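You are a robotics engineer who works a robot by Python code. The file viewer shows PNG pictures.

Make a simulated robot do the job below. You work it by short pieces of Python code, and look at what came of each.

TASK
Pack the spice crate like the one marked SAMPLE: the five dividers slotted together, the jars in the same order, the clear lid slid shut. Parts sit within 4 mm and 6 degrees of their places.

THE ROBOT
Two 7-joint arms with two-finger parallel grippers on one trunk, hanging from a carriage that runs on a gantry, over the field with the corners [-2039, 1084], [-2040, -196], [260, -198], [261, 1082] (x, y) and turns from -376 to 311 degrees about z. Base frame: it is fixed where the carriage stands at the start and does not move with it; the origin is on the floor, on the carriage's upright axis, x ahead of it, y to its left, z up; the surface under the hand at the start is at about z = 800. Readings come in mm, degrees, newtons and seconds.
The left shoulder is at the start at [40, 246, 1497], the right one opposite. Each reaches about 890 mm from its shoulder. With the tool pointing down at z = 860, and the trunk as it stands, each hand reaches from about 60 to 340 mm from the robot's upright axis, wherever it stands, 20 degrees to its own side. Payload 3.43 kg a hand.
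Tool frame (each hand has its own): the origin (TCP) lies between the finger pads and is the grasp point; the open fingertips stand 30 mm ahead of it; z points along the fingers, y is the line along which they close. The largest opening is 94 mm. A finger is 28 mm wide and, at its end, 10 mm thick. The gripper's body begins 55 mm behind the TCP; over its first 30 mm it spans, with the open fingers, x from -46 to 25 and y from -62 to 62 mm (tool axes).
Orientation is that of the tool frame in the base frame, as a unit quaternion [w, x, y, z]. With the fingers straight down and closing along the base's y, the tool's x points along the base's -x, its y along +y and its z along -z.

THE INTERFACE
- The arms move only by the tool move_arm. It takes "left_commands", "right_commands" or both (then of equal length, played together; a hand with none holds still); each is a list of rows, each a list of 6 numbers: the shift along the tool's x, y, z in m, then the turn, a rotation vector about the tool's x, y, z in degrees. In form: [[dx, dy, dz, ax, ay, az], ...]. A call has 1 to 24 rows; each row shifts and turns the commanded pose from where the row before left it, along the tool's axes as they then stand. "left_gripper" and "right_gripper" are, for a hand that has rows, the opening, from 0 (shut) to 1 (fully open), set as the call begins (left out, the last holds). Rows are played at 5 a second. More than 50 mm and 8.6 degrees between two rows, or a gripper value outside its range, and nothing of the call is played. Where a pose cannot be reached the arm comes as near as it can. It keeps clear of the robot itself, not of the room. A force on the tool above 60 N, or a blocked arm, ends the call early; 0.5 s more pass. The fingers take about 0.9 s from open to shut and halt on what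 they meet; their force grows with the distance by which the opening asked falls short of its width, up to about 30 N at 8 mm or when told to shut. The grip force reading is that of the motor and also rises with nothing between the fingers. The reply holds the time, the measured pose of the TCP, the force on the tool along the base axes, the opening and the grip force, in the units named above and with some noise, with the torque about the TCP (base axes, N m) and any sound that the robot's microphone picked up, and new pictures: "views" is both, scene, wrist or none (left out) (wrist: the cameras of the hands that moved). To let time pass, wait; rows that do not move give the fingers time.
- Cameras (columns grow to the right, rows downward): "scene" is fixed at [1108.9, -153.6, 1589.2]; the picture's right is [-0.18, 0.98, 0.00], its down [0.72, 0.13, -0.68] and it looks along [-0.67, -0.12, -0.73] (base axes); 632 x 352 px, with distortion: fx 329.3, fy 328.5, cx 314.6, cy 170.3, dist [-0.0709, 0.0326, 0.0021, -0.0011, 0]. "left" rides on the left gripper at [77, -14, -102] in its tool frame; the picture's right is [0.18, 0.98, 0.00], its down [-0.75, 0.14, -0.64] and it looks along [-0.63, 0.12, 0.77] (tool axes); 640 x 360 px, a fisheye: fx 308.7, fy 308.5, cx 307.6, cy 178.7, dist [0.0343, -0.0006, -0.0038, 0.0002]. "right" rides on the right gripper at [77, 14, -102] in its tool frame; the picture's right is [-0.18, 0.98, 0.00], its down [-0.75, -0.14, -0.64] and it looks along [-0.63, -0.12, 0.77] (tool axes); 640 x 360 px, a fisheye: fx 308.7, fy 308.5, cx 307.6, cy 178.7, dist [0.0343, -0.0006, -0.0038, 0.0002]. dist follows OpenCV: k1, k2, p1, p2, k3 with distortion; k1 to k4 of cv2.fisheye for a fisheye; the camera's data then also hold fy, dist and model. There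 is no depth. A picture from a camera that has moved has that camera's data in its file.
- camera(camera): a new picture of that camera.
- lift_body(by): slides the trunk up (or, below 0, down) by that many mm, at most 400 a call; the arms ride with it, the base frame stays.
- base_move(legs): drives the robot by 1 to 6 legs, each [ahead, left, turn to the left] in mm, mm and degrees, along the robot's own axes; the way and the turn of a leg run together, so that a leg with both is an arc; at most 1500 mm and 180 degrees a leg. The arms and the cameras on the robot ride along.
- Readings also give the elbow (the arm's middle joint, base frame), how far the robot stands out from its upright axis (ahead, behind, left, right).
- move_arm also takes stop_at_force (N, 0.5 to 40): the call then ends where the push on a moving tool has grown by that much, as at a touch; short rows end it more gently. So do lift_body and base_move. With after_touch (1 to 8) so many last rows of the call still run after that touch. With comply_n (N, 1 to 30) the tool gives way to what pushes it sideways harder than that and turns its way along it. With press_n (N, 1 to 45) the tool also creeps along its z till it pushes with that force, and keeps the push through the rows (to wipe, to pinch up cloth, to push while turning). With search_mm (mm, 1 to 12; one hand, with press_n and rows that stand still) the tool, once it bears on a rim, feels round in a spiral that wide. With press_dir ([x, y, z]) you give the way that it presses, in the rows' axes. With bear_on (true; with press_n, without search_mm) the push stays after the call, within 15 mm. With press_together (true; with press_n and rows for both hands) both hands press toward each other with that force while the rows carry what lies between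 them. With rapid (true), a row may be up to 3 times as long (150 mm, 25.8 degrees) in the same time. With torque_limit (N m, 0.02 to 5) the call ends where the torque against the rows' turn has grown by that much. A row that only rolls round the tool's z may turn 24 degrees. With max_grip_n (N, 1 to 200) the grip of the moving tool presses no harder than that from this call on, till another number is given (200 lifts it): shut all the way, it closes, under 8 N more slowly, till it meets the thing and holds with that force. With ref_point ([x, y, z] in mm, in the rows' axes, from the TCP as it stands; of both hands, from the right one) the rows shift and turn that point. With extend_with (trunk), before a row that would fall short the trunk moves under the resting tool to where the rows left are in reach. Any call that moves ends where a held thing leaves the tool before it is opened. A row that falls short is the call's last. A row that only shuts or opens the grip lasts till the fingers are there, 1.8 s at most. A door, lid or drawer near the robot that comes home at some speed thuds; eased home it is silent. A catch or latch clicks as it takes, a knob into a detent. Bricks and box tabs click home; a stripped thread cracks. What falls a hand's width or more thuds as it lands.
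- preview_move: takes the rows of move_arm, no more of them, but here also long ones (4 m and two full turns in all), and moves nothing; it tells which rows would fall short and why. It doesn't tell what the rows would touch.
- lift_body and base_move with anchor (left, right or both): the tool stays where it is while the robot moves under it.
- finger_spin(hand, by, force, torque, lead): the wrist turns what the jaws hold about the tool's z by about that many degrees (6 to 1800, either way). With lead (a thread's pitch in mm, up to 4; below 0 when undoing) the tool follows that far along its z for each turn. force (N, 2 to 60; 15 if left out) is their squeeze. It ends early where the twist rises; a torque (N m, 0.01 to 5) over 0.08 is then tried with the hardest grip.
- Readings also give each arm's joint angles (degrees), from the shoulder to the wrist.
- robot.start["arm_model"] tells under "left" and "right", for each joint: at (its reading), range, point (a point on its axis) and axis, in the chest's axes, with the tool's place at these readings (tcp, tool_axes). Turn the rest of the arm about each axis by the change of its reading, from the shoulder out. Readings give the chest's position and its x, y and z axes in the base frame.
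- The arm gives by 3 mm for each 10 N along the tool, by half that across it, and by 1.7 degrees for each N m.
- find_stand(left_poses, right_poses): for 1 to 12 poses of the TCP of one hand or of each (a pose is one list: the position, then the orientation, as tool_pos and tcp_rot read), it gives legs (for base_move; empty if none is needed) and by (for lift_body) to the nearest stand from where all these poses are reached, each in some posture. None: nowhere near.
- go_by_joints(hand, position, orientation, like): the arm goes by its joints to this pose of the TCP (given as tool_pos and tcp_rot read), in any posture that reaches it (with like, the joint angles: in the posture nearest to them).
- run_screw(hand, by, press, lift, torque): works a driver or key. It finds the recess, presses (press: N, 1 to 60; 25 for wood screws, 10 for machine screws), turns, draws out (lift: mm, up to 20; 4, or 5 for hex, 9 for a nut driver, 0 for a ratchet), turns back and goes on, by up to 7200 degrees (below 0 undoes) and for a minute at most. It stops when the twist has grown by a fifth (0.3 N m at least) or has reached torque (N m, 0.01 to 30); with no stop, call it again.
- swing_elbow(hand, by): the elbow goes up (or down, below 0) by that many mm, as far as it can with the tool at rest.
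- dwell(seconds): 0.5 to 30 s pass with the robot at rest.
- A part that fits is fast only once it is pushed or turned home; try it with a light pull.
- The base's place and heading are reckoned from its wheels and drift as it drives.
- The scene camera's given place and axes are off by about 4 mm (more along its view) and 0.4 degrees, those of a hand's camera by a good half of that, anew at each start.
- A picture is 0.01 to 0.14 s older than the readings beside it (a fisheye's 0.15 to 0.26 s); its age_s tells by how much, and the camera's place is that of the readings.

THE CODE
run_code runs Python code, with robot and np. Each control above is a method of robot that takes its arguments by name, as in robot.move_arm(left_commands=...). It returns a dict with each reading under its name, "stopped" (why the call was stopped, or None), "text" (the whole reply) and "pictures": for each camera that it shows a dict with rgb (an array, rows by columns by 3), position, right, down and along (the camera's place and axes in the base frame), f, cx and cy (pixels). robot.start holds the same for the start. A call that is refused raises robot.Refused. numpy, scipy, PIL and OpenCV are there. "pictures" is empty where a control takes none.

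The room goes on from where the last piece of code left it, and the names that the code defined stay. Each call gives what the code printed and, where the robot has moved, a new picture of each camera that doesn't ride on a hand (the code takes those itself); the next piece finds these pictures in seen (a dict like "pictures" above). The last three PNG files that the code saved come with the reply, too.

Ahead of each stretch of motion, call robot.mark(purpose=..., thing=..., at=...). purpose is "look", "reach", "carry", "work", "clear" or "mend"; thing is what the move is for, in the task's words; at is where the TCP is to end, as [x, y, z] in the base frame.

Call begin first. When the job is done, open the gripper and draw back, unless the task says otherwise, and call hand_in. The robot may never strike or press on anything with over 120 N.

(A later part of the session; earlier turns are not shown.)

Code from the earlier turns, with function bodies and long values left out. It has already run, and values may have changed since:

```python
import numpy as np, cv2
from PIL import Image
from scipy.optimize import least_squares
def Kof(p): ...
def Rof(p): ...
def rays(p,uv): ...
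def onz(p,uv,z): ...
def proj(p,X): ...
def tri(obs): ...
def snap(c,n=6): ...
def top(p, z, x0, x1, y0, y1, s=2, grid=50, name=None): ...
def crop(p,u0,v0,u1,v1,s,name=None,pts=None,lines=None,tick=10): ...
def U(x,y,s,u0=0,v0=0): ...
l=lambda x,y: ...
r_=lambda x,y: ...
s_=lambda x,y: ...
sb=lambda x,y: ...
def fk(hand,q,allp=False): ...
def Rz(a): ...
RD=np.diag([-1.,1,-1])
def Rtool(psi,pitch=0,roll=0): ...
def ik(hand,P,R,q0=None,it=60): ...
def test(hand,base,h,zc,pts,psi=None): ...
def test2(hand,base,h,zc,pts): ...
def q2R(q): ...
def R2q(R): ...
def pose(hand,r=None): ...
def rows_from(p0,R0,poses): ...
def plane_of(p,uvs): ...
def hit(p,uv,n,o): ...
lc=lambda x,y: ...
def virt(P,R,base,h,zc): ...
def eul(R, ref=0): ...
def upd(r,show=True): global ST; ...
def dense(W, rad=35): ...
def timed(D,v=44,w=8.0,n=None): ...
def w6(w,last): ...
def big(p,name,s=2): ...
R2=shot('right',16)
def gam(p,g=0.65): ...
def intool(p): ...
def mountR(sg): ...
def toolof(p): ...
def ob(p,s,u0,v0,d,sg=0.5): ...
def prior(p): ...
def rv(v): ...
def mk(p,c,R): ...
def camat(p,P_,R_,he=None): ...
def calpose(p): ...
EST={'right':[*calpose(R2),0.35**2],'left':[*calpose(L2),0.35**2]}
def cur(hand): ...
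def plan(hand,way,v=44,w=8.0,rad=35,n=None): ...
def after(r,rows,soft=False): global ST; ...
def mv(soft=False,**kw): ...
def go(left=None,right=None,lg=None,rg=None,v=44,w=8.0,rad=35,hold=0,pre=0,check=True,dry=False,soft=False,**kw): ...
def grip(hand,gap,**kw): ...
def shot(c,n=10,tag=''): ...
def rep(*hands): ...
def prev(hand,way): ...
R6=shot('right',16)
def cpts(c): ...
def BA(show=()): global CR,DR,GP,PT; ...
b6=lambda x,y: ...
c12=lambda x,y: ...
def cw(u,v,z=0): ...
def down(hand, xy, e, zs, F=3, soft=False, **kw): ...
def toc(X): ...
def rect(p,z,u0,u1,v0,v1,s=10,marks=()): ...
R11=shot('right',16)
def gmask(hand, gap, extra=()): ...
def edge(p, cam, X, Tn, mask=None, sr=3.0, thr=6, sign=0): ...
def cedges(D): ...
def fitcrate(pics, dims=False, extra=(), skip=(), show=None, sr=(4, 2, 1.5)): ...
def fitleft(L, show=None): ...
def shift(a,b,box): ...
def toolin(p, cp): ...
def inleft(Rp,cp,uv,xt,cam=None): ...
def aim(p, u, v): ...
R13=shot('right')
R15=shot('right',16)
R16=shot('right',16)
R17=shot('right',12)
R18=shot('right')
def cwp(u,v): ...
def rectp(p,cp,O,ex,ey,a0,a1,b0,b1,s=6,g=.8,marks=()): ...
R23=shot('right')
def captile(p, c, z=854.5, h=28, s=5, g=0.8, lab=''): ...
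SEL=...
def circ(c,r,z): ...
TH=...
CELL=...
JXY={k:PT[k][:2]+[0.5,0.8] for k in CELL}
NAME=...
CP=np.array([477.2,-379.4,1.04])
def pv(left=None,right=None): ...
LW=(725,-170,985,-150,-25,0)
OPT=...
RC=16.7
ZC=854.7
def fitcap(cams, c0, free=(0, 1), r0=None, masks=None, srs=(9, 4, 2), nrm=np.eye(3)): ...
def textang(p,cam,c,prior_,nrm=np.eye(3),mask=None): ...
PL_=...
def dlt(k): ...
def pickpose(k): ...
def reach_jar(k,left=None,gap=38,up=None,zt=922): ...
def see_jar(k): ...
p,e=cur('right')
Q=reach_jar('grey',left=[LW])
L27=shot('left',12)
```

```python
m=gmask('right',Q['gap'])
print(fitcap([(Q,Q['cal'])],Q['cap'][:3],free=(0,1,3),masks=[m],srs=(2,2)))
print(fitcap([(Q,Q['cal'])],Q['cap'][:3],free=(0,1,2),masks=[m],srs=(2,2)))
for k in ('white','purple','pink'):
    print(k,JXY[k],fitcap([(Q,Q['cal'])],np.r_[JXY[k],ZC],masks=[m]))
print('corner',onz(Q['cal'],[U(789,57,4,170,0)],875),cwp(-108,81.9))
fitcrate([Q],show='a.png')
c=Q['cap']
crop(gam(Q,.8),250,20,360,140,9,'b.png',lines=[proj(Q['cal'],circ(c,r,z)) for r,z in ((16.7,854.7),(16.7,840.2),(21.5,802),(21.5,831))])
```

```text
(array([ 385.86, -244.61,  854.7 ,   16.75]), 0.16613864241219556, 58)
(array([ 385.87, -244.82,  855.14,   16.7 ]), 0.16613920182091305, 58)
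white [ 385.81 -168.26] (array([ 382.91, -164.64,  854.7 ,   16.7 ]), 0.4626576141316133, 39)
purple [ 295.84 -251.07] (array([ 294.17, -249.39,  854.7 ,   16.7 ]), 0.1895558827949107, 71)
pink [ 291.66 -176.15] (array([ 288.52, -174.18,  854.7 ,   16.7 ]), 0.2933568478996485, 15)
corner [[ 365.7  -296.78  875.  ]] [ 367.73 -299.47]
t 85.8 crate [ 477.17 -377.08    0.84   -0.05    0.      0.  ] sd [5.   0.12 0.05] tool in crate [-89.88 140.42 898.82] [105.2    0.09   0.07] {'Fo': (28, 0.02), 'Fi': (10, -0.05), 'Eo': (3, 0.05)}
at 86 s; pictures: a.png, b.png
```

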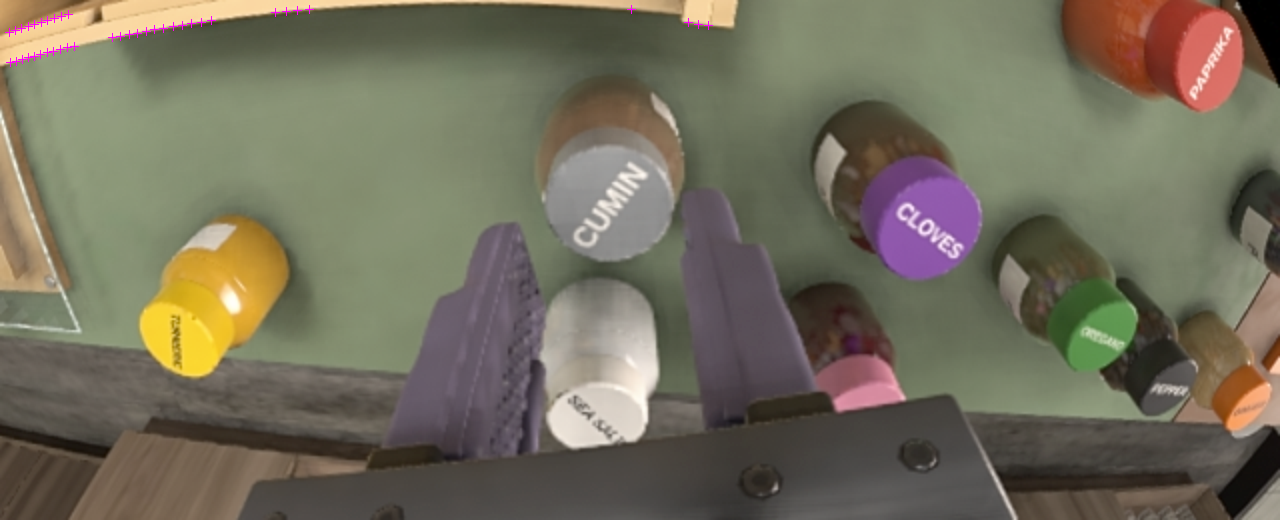

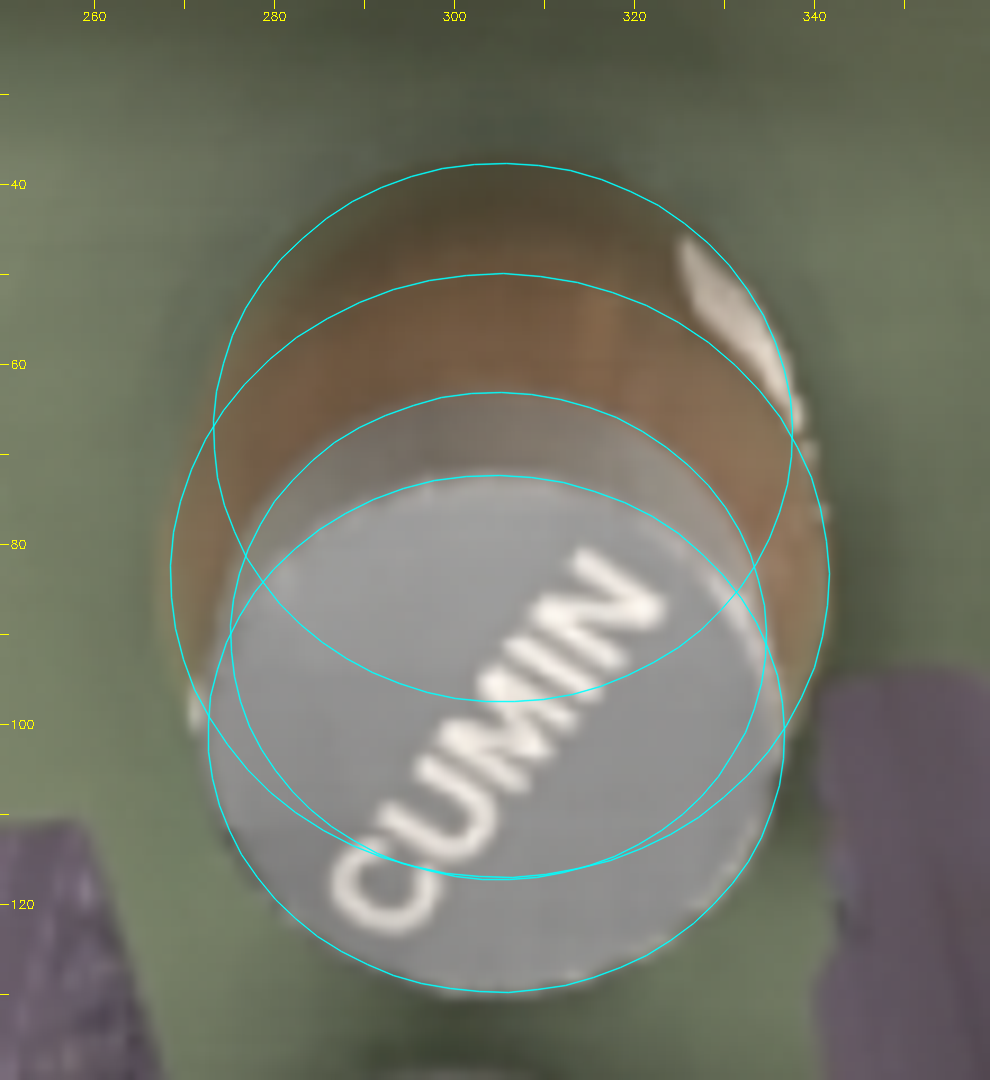

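```python
PL_.update(grey=(45,10.),red=(45,-10.),purple=(135,-10.),orange=(135,10.))
HD={}
def cpat(psi):
    # where the crate appears to the right camera at this hand yaw
    return np.r_[CT[:2]+(Rz(psi)@[1.5,-0.15,0])[:2],CT[2]]
CT=np.array([475.8,-378.7,1.04])
def take_jar(k,q,depth=10.):
    JXY[k]=q['cap'][:2].copy();TH[k]=q['ang'];xy,pk=pickpose(k);p,e=cur('right')
    if abs(pk-e[0])>3: pk=e[0]+np.clip(pk-e[0],-3,3);xy=JXY[k]-(Rtool(pk)@[PL_[k][1],0,0])[:2]
    z=ZC-depth+30
    P=[(np.r_[xy,zz],Rtool(pk)) for zz in (p[2]-3,p[2]-9,z+6,z)]
    mv(right_commands=rows_from(*EST['right'][:2],P),right_gripper=44/94)
    grip('right',0);rep('right')
    HD[k]=dict(z=EST['right'][0][2]-ZC,turn=TH[k]-cur('right')[1][0])
def carry_jar(k,zh=958):
    global CP
    ps_,x0=PL_[k];ps_=ps_+CT[2];CP=cpat(ps_);xy=cwp(*CELL[k])-(Rtool(ps_)@[x0,0,0])[:2];p,e=cur('right')
    robot.mark(purpose='carry',thing=NAME[k]+' jar',at=[xy[0],xy[1],881])
    go(right=[(p[0],p[1],zh+10,e[0]),(xy[0],xy[1],zh+10,ps_),(xy[0],xy[1],zh,ps_)],rad=[26,14],hold=3)
    rep('right')
    return see_held(k)
def see_held(k,**kw):
    q=shot('right',10,k);x0=PL_[k][1];zt=HD[k]['z'];Tt=camat(q,np.zeros(3),np.eye(3));m=gmask('right',q['gap']+5)
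    x,e_,n=fitcap([(q,Tt)],np.array([x0,0,zt]),masks=[m],nrm=RD)
    a=textang(q,Tt,x,HD[k]['turn'],nrm=RD,mask=m)
    print(k,'in hand',x[:3],'res',round(e_,2),n,'text',round(a,1),round(HD[k]['turn'],1));q['cap']=x;q['ang']=a
    fitcrate([q],extra=[(x[0]-22,x[0]+22,-22,22,zt+14,zt+56),(x[0]-17,x[0]+17,-17,17,zt,zt+14)],show='a.png',sr=(5,2.5,1.5),**kw)
    crop(gam(q,.8),230,10,390,190,6,'j.png',lines=[proj(Tt,circ(x,r,zt+d)) for r,d in ((RC,0),(21.8,52.5))],tick=0)
    return q
take_jar('grey',Q,9.8)
Q=carry_jar('grey')
```

```text
right t 88.0 p [ 384.2  -234.96  876.09] e [106.08   0.12   0.07] F [-0.5, -0.3, 0.6] T [0.01, -0.01, 0.04] gap 32.8 29.9 q [49.4, 16.2, -113.0, 91.7, -54.6, -39.8, 9.4] innov [array([0.61, 0.17, 0.83])]
right t 90.9 p [ 408.55 -421.96  958.32] e [45.81  0.08 -0.03] F [0.6, 0.0, 0.1] T [-0.01, -0.01, 0.01] gap 32.8 30.0 q [55.4, 34.4, -92.8, 92.4, -67.3, -29.0, 52.0] innov [array([-1.43, -0.09,  0.36])]
grey in hand [ 9.93 -0.31 21.39] res 0.47 46 text 196.0 135.0
t 90.9 crate [ 477.18 -377.79    1.09   -1.24   -0.02    0.01] sd [0.12 0.12 0.07] tool in crate [-69.45 -42.86 957.08] [44.71  0.1  -0.03] {'L': (35, 0.01), 'R': (3, -0.11), 'Bo': (41, -0.46), 'Bi': (38, 0.16), 'Fo': (14, 0.11), 'Fi': (12, -0.07), 'Eo': (3, 0.47)}
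at 91 s; pictures: scene, a.png, j.png
```

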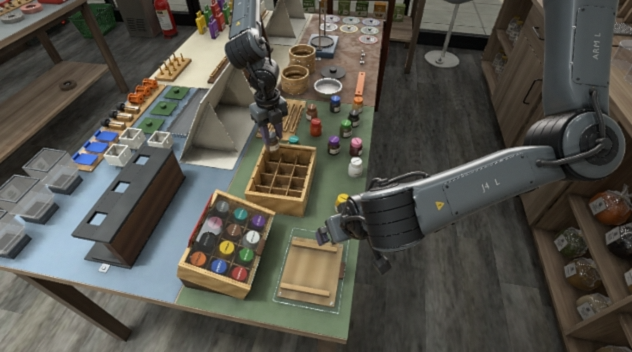

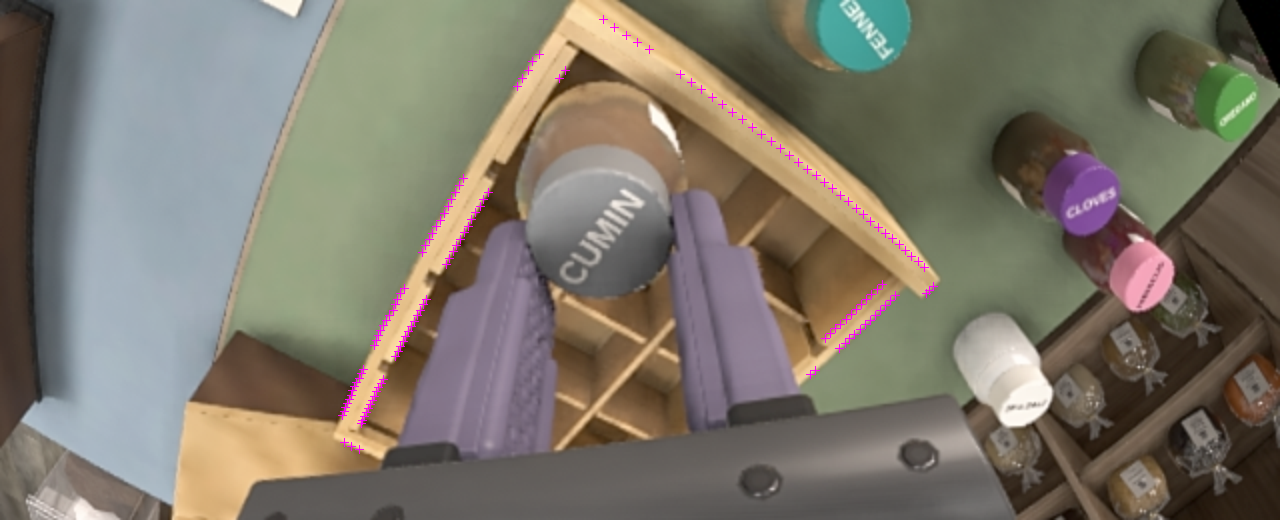

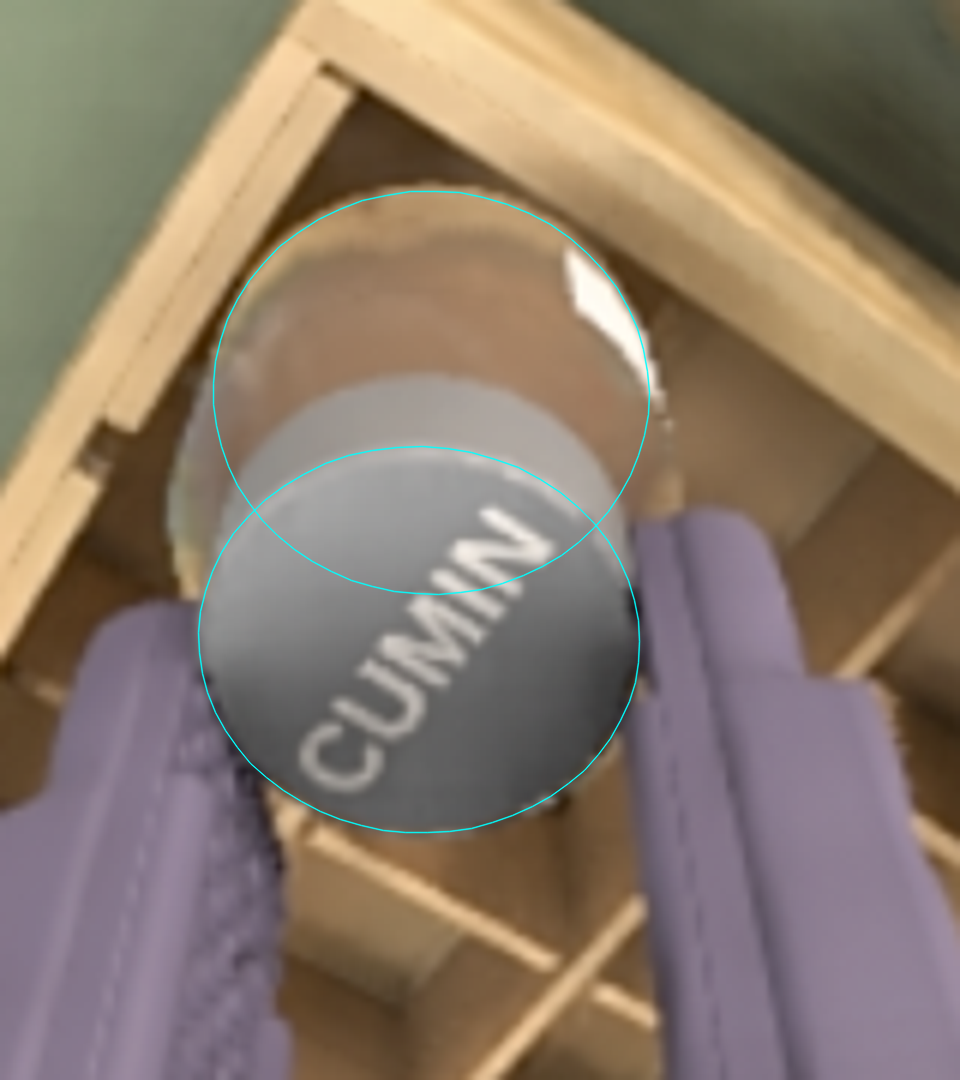

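```python
def textang(p,cam,c,prior_,nrm=np.eye(3),mask=None):
    s=4;xs=np.arange(-16,16,1/s);XX,YY=np.meshgrid(xs,xs)
    uv=proj(cam,c[:3]+np.c_[XX.ravel(),YY.ravel(),0*XX.ravel()]@nrm.T).astype(np.float32)
    im=cv2.remap(p['rgb'],uv[:,0].reshape(XX.shape),uv[:,1].reshape(XX.shape),cv2.INTER_LINEAR).astype(np.float32).mean(2)
    ins=np.hypot(XX,YY)<14.5
    if mask is not None: ins&=~mask[np.clip(uv[:,1].astype(int),0,359),np.clip(uv[:,0].astype(int),0,639)].reshape(XX.shape)
    ker=cv2.getStructuringElement(cv2.MORPH_ELLIPSE,(25,25))
    ds=[cv2.morphologyEx(im,o,ker)*ins for o in (cv2.MORPH_TOPHAT,cv2.MORPH_BLACKHAT)]
    d=ds[1] if p['tag'] in ('white','yellow','pink','orange') else ds[0]
    w=np.clip(d-0.35*np.percentile(d[ins],98),0,None)
    mx,my=(w*XX).sum()/w.sum(),(w*YY).sum()/w.sum()
    a=0.5*np.degrees(np.arctan2(2*(w*(XX-mx)*(YY-my)).sum(),(w*((XX-mx)**2-(YY-my)**2)).sum()))
    return a+180*np.round((prior_-a)/180)
Tt=camat(Q,np.zeros(3),np.eye(3));print(textang(Q,Tt,Q['cap'],135,nrm=RD))
def chk(q,name='b.png'):
    G=[(u,v) for u in (-50,0,50) for v in (-25,25)]
    a=rectp(q,q['cp'],(0,0,875),(1,0,0),(0,-1,0),-120,120,-92,92,3,marks=[(s*u,t*v) for s in (1,-1) for t in (1,-1) for u,v in ((108,82),(98.5,40),(108,40),(98.5,73),(25,73),(25,82))])
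    b=rectp(q,q['cp'],(0,0,845),(1,0,0),(0,-1,0),-120,120,-92,92,3,marks=G)
    Image.fromarray(np.hstack([a,b])).save(name)
chk(Q)
```

```text
135.05699131934253
at 91 s; pictures: b.png
```

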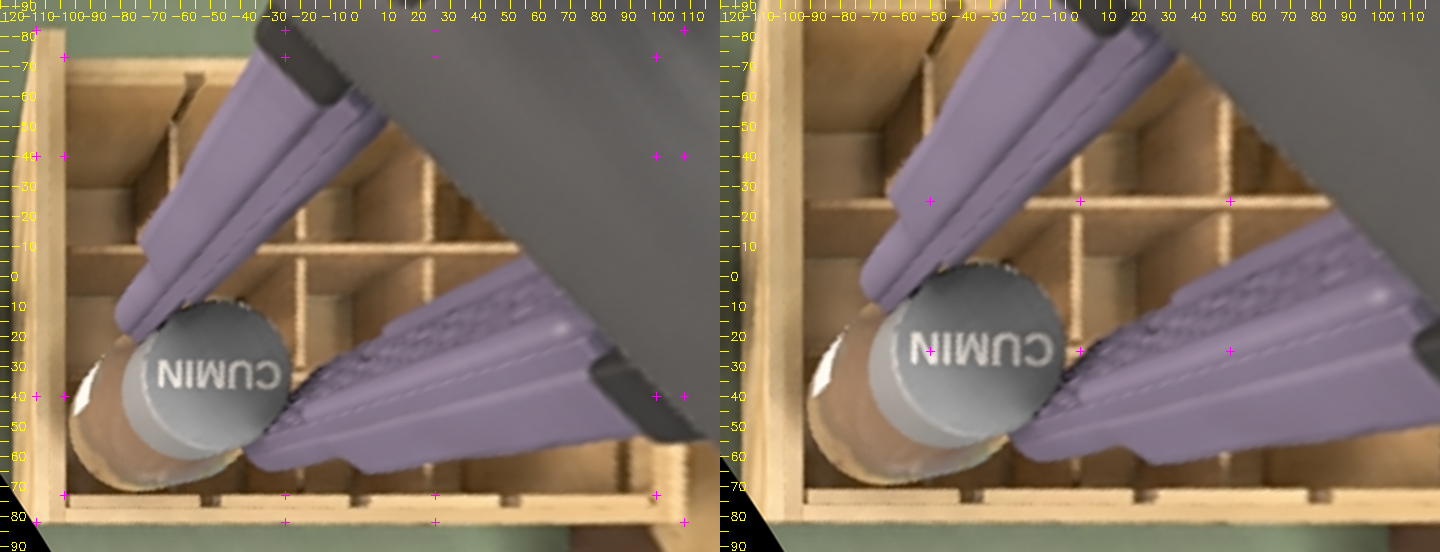

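```python
def lower_jar(k,q,du=0,dv=0,F=4,corner=False):
    EST['right'][0]=q['fit'][0].copy();EST['right'][1]=q['fit'][1].copy()
    ps_=PL_[k][0];ps_+=np.clip(180-(q['ang']+ps_),-3,3) if abs(180-(q['ang']+ps_))>1.5 else 0
    off=Rtool(ps_)@[q['cap'][0],0,0]
    xy,yaw=aim(q,CELL[k][0]+du-off[0],CELL[k][1]+dv-off[1])
    h=HD[k]['z']+55.7;z0=EST['right'][0][2]-h
    zb=[z0-1.5,876.5,873.5,869,864.1,859.2,854.3,849.5,846,843,839.5,835]+([831,828,825,821] if corner else [830.1,825.2,820.3])+[816,811.5,808,805.8,804,802.3]
    r=down('right',xy,(yaw+ps_,0,0),[z+h for z in zb],F=F)
    print('jar bottom at',round(EST['right'][0][2]-h,1));rep('right')
    return r
lower_jar('grey',Q,0,0.4,corner=True)
Q2=shot('right',8);big(gam(Q2,.8),'r.png')
```

```text
STOPPED: stopped in row 22 (right hand): the force on the tool changed by as much as was asked; the commanded pose now lies on the row's line, as far along as the tool got
jar bottom at 804.1
right t 95.9 p [ 411.26 -420.38  881.19] e [43.42  0.26 -0.03] F [-0.7, 0.0, 0.1] T [0.0, 0.01, 0.01] gap 32.8 29.8 q [50.2, 29.1, -96.3, 78.9, -56.0, -28.3, 44.4] innov [array([0.87, 1.65, 1.8 ])]
at 96 s; pictures: scene, r.png
```

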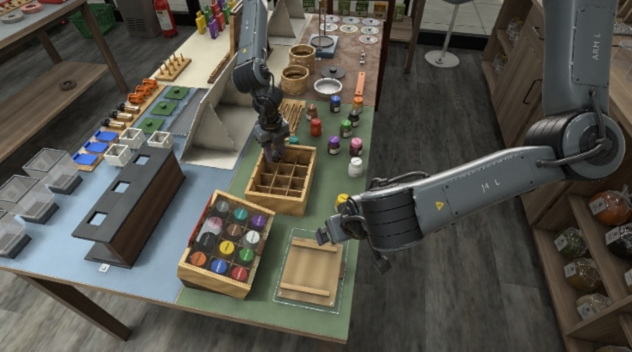

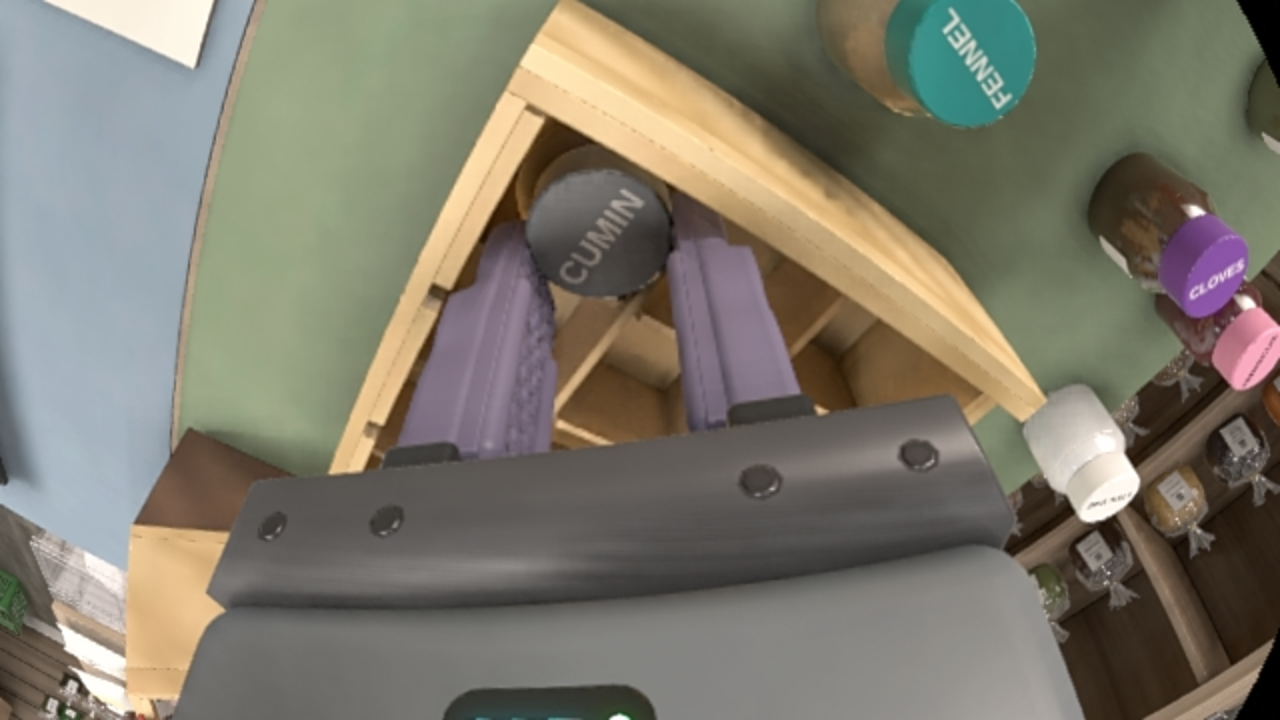

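```python
def release(k,gap=38):
    p,e=cur('right')
    robot.mark(purpose='clear',thing=NAME[k]+' jar',at=[p[0],p[1],925])
    r=grip('right',gap);print('released',r['right_finger_gap'],r['right_ft_force'])
def inward(k,d=4):
    p,e=cur('right');u,v=CELL[k];w=-np.sign([u*(abs(u)>60),v*(abs(v)>40),0]);w=w/max(np.linalg.norm(w),1)
    return p[:2]+(Rz(CT[2])@w)[:2]*d
release('grey',36.5)
Q=reach_jar('red',gap=36.5,up=inward('grey'))
L28=shot('left',8);crop(gam(L28,.8),200,90,440,230,5,'l.png')
```

```text
released 36.8 [0.3, 0.6, -0.4]
right t 99.8 p [ 219.48 -337.66  899.07] e [120.6   -0.1    0.21] F [0.7, -0.4, 0.1] T [0.03, -0.01, -0.05] gap 36.8 0.0 q [51.9, 50.1, -120.4, 112.1, -36.1, -41.9, -28.5] innov [array([-0.23, -0.96,  0.07])]
red cap [ 212.74 -325.76] moved [-1.86  2.44] res 0.34 54 text 255.9 255.6
at 100 s; pictures: scene, j.png, l.png
```

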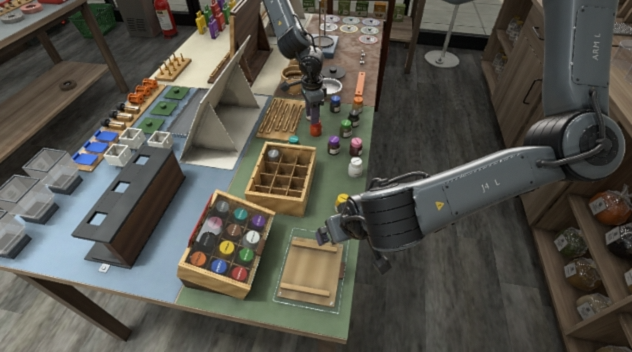

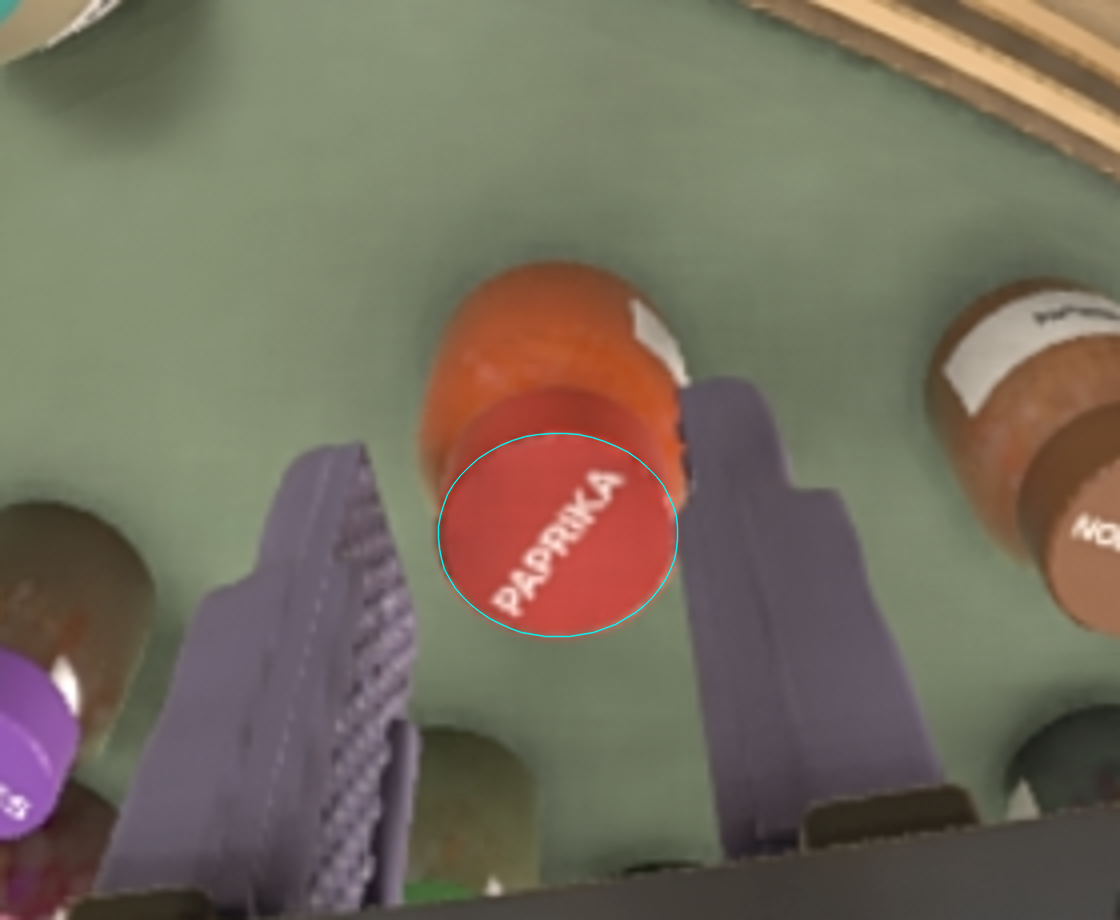

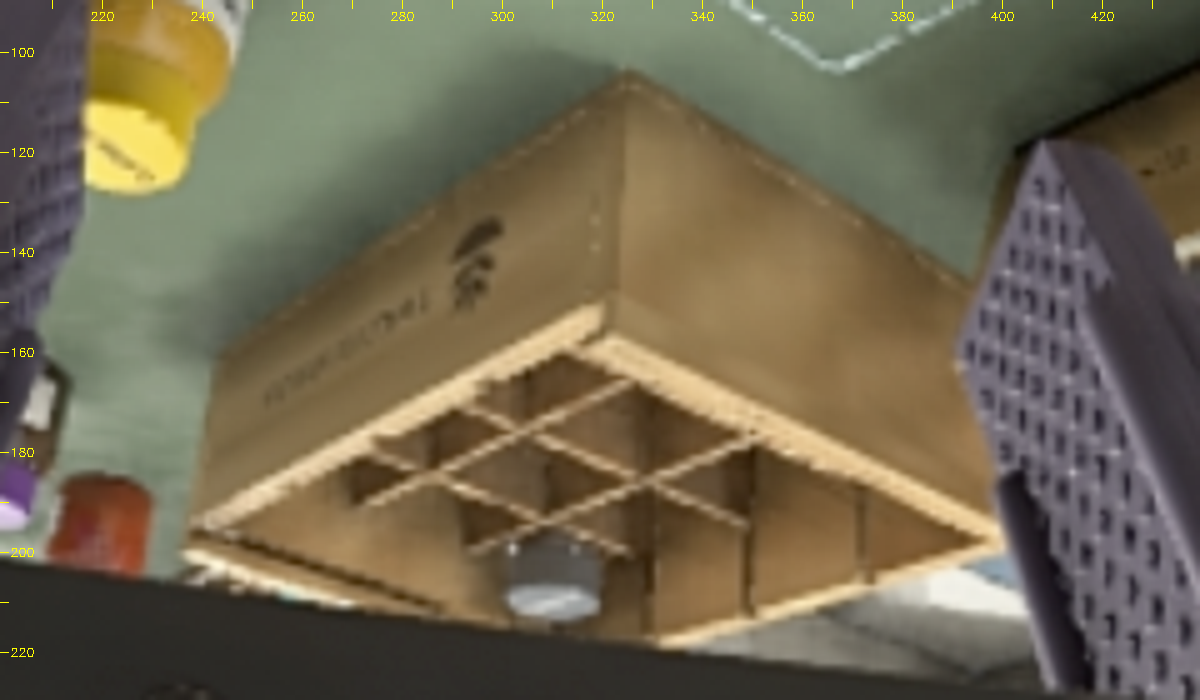

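```python
take_jar('red',Q,10.3)
Q=carry_jar('red');chk(Q)
```

```text
right t 102.2 p [ 218.15 -334.42  875.36] e [120.64  -0.19   0.26] F [0.4, -0.7, -0.5] T [0.02, 0.0, 0.0] gap 32.6 29.5 q [49.3, 47.9, -120.9, 107.7, -32.2, -41.1, -31.0] innov [array([ 0.02, -0.12,  0.68])]
right t 105.5 p [ 545.35 -332.13  957.55] e [46.27  0.26  0.25] F [0.8, -0.6, -0.3] T [-0.01, -0.01, 0.02] gap 32.6 29.6 q [57.0, 7.7, -92.1, 70.1, -71.5, -28.7, 56.8] innov [array([ 1.36,  1.56, -0.48])]
red in hand [-9.85 -0.4  20.66] res 0.28 40 text 133.1 135.3
t 105.5 crate [ 478.41 -377.28    0.9    -0.42    0.     -0.  ] sd [0.25 0.2  0.13] tool in crate [ 67.64  44.09 957.14] [45.37  0.25  0.25] {'R': (24, -0.0), 'Bo': (4, 0.03), 'Bi': (6, -0.07), 'Fo': (20, 0.06), 'Fi': (16, -0.04)}
at 106 s; pictures: scene, a.png, j.png, b.png
```

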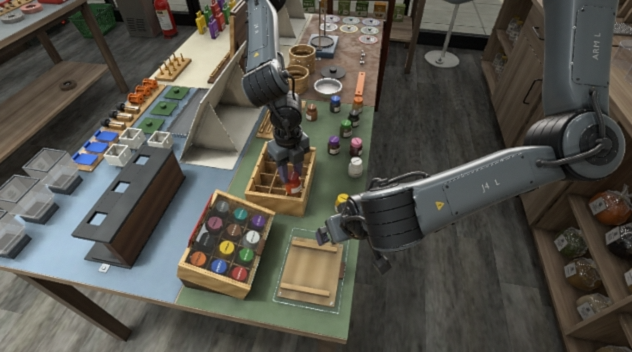

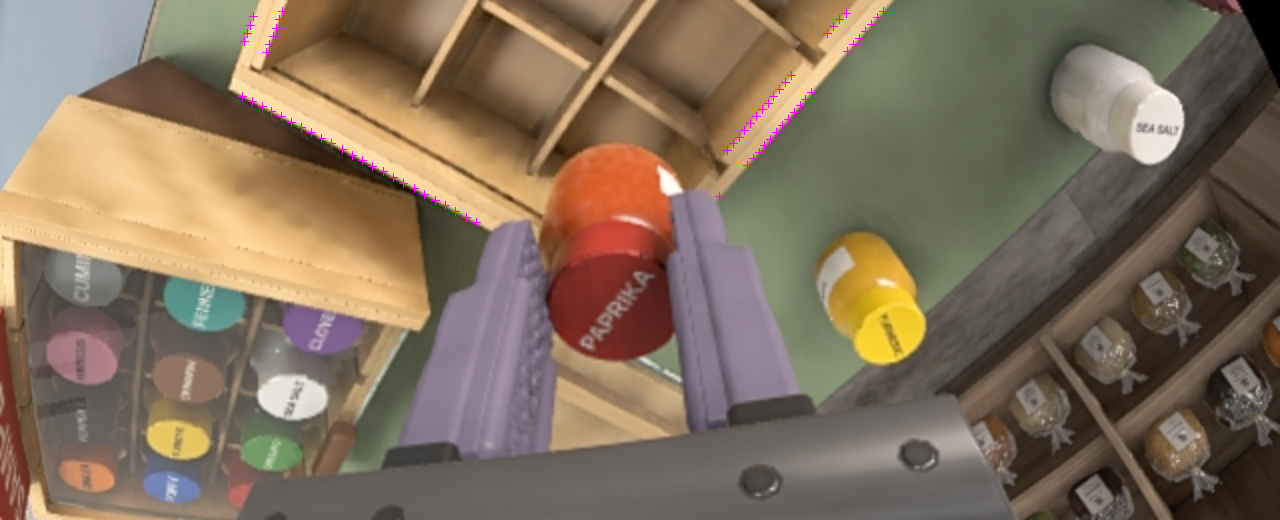

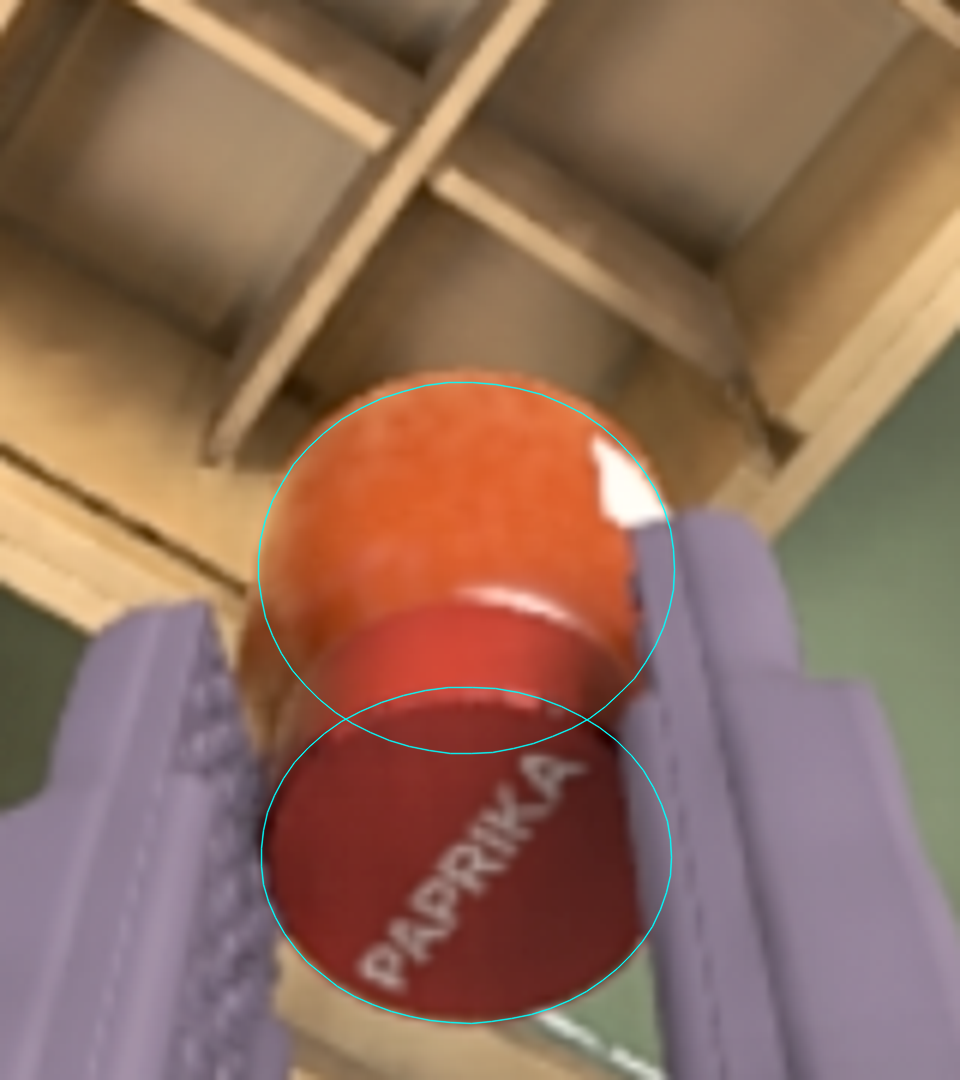

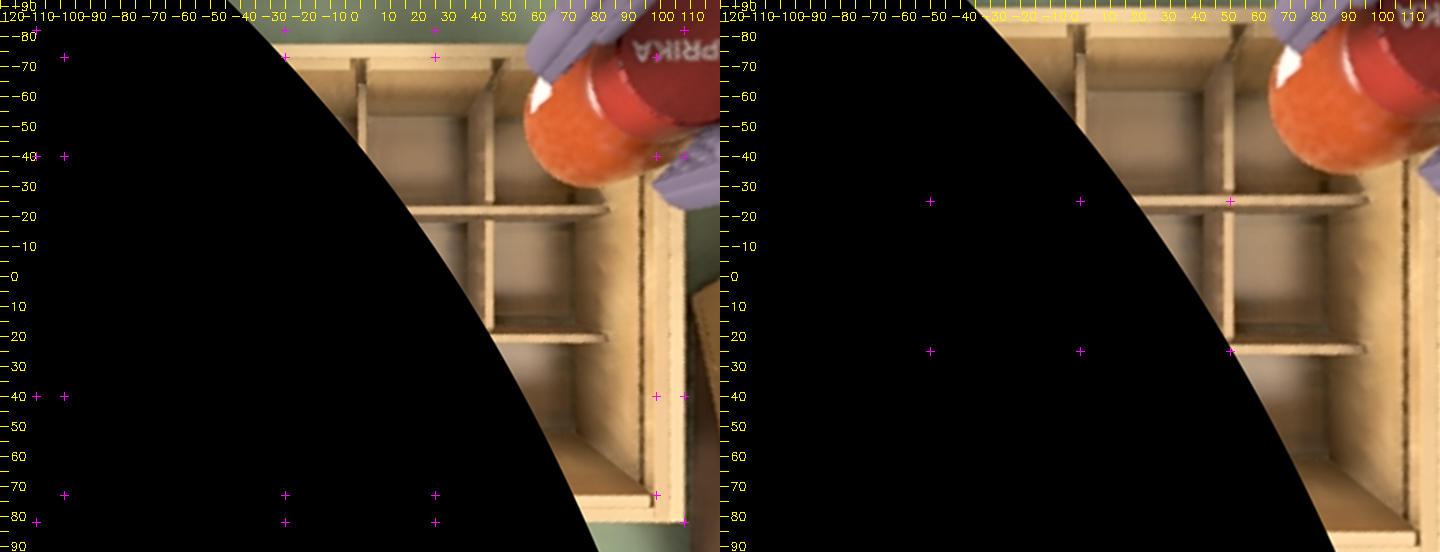

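```python
Q['ang']=134.7
r=lower_jar('red',Q,-0.2,0.0,corner=True)
Q2=shot('right',8);big(gam(Q2,.8),'r.png')
if 802<EST['right'][0][2]-HD['red']['z']-55.7<807.5:
    release('red',36.5)
    Q=reach_jar('purple',gap=36.5,up=inward('red'))
```

```text
STOPPED: stopped in row 22 (right hand): the force on the tool changed by as much as was asked; the commanded pose now lies on the row's line, as far along as the tool got
jar bottom at 805.2
right t 110.5 p [ 544.62 -332.38  881.6 ] e [45.89  0.05 -0.04] F [-0.7, -0.7, 0.0] T [0.02, 0.0, 0.01] gap 32.6 29.6 q [52.4, 2.5, -97.8, 54.5, -59.5, -24.8, 46.8] innov [array([-0.94,  0.8 ,  2.94])]
released 36.2 [-1.0, -1.1, 0.6]
right t 114.4 p [ 298.95 -260.18  899.83] e [111.96  -0.02   0.13] F [-0.4, 0.0, 0.5] T [0.01, 0.01, -0.03] gap 36.9 0.0 q [53.8, 28.7, -120.9, 107.8, -49.4, -44.0, 4.4] innov [array([-0.72,  0.17,  0.92])]
purple cap [ 294.75 -248.39] moved [-1.1   2.67] res 0.25 53 text 156.7 157
at 114 s; pictures: scene, r.png, j.png
```

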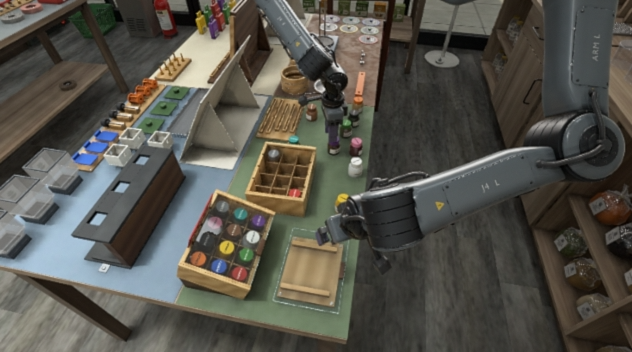

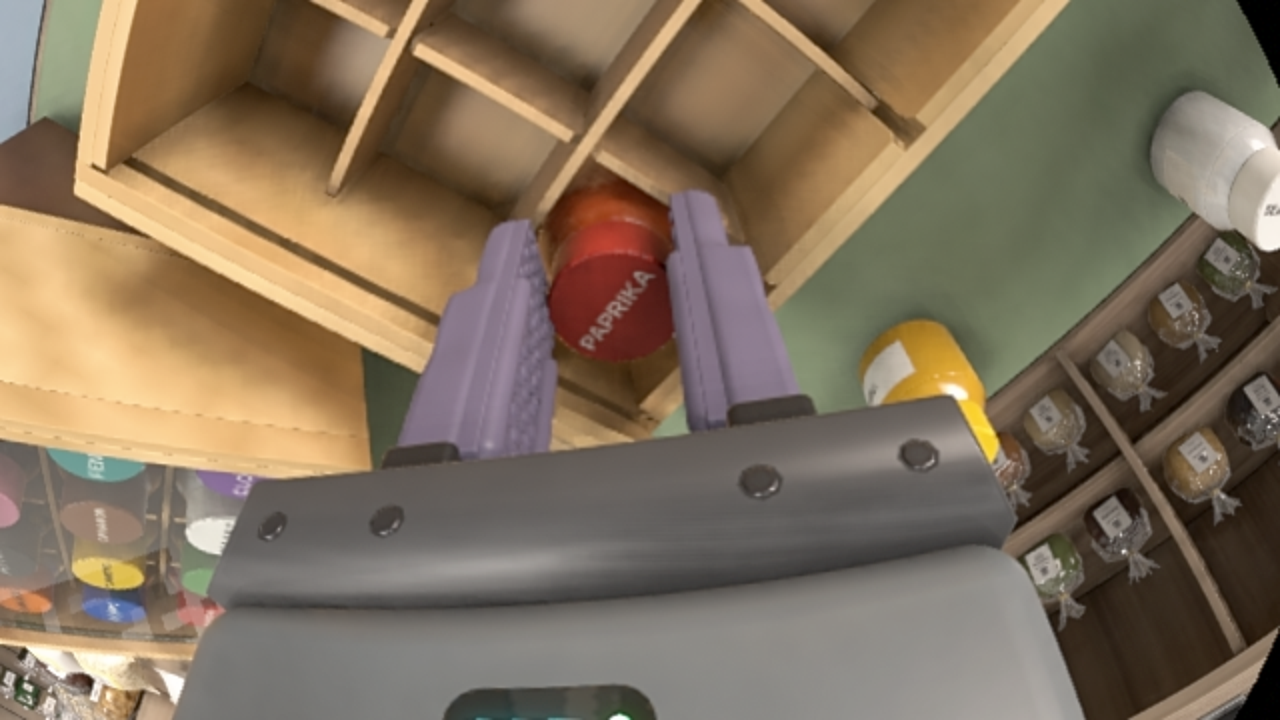

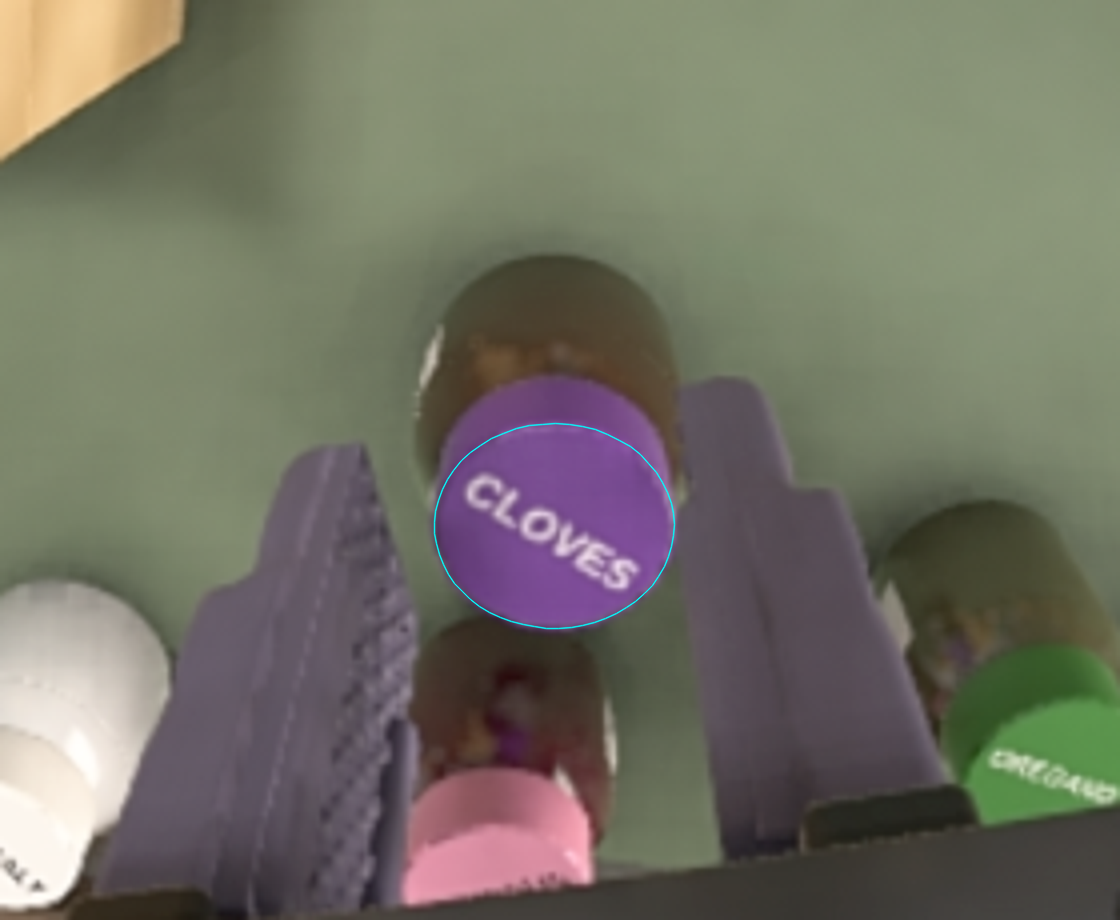

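```python
take_jar('purple',Q,10.3)
Q=carry_jar('purple');chk(Q)
```

```text
right t 116.8 p [ 298.7  -256.9   874.63] e [111.69  -0.07  -0.  ] F [0.9, 0.2, 0.6] T [-0.02, -0.02, -0.02] gap 32.6 29.9 q [51.5, 27.2, -121.9, 102.9, -44.9, -43.3, 0.8] innov [array([0.17, 0.27, 0.2 ])]
right t 118.9 p [ 406.17 -336.14  956.5 ] e [136.06  -0.27  -0.07] F [0.2, 0.0, 0.4] T [-0.02, -0.01, 0.0] gap 32.6 29.8 q [67.3, 24.4, -115.3, 101.0, -59.1, -26.3, -17.2] innov [array([ 0.05, -0.34, -1.86])]
purple in hand [-10.    -0.76  19.93] res 0.26 43 text 44.7 45.0
t 118.9 crate [ 474.75 -375.47    1.49   -0.36   -0.      0.02] sd [0.3  0.33 0.08] tool in crate [-67.54  41.1  956.14] [134.57  -0.28  -0.08] {'L': (23, -0.0), 'R': (2, -1.3), 'Fo': (36, 0.06), 'Fi': (36, -0.08), 'Eo': (3, 0.34)}
at 119 s; pictures: scene, a.png, j.png, b.png
```

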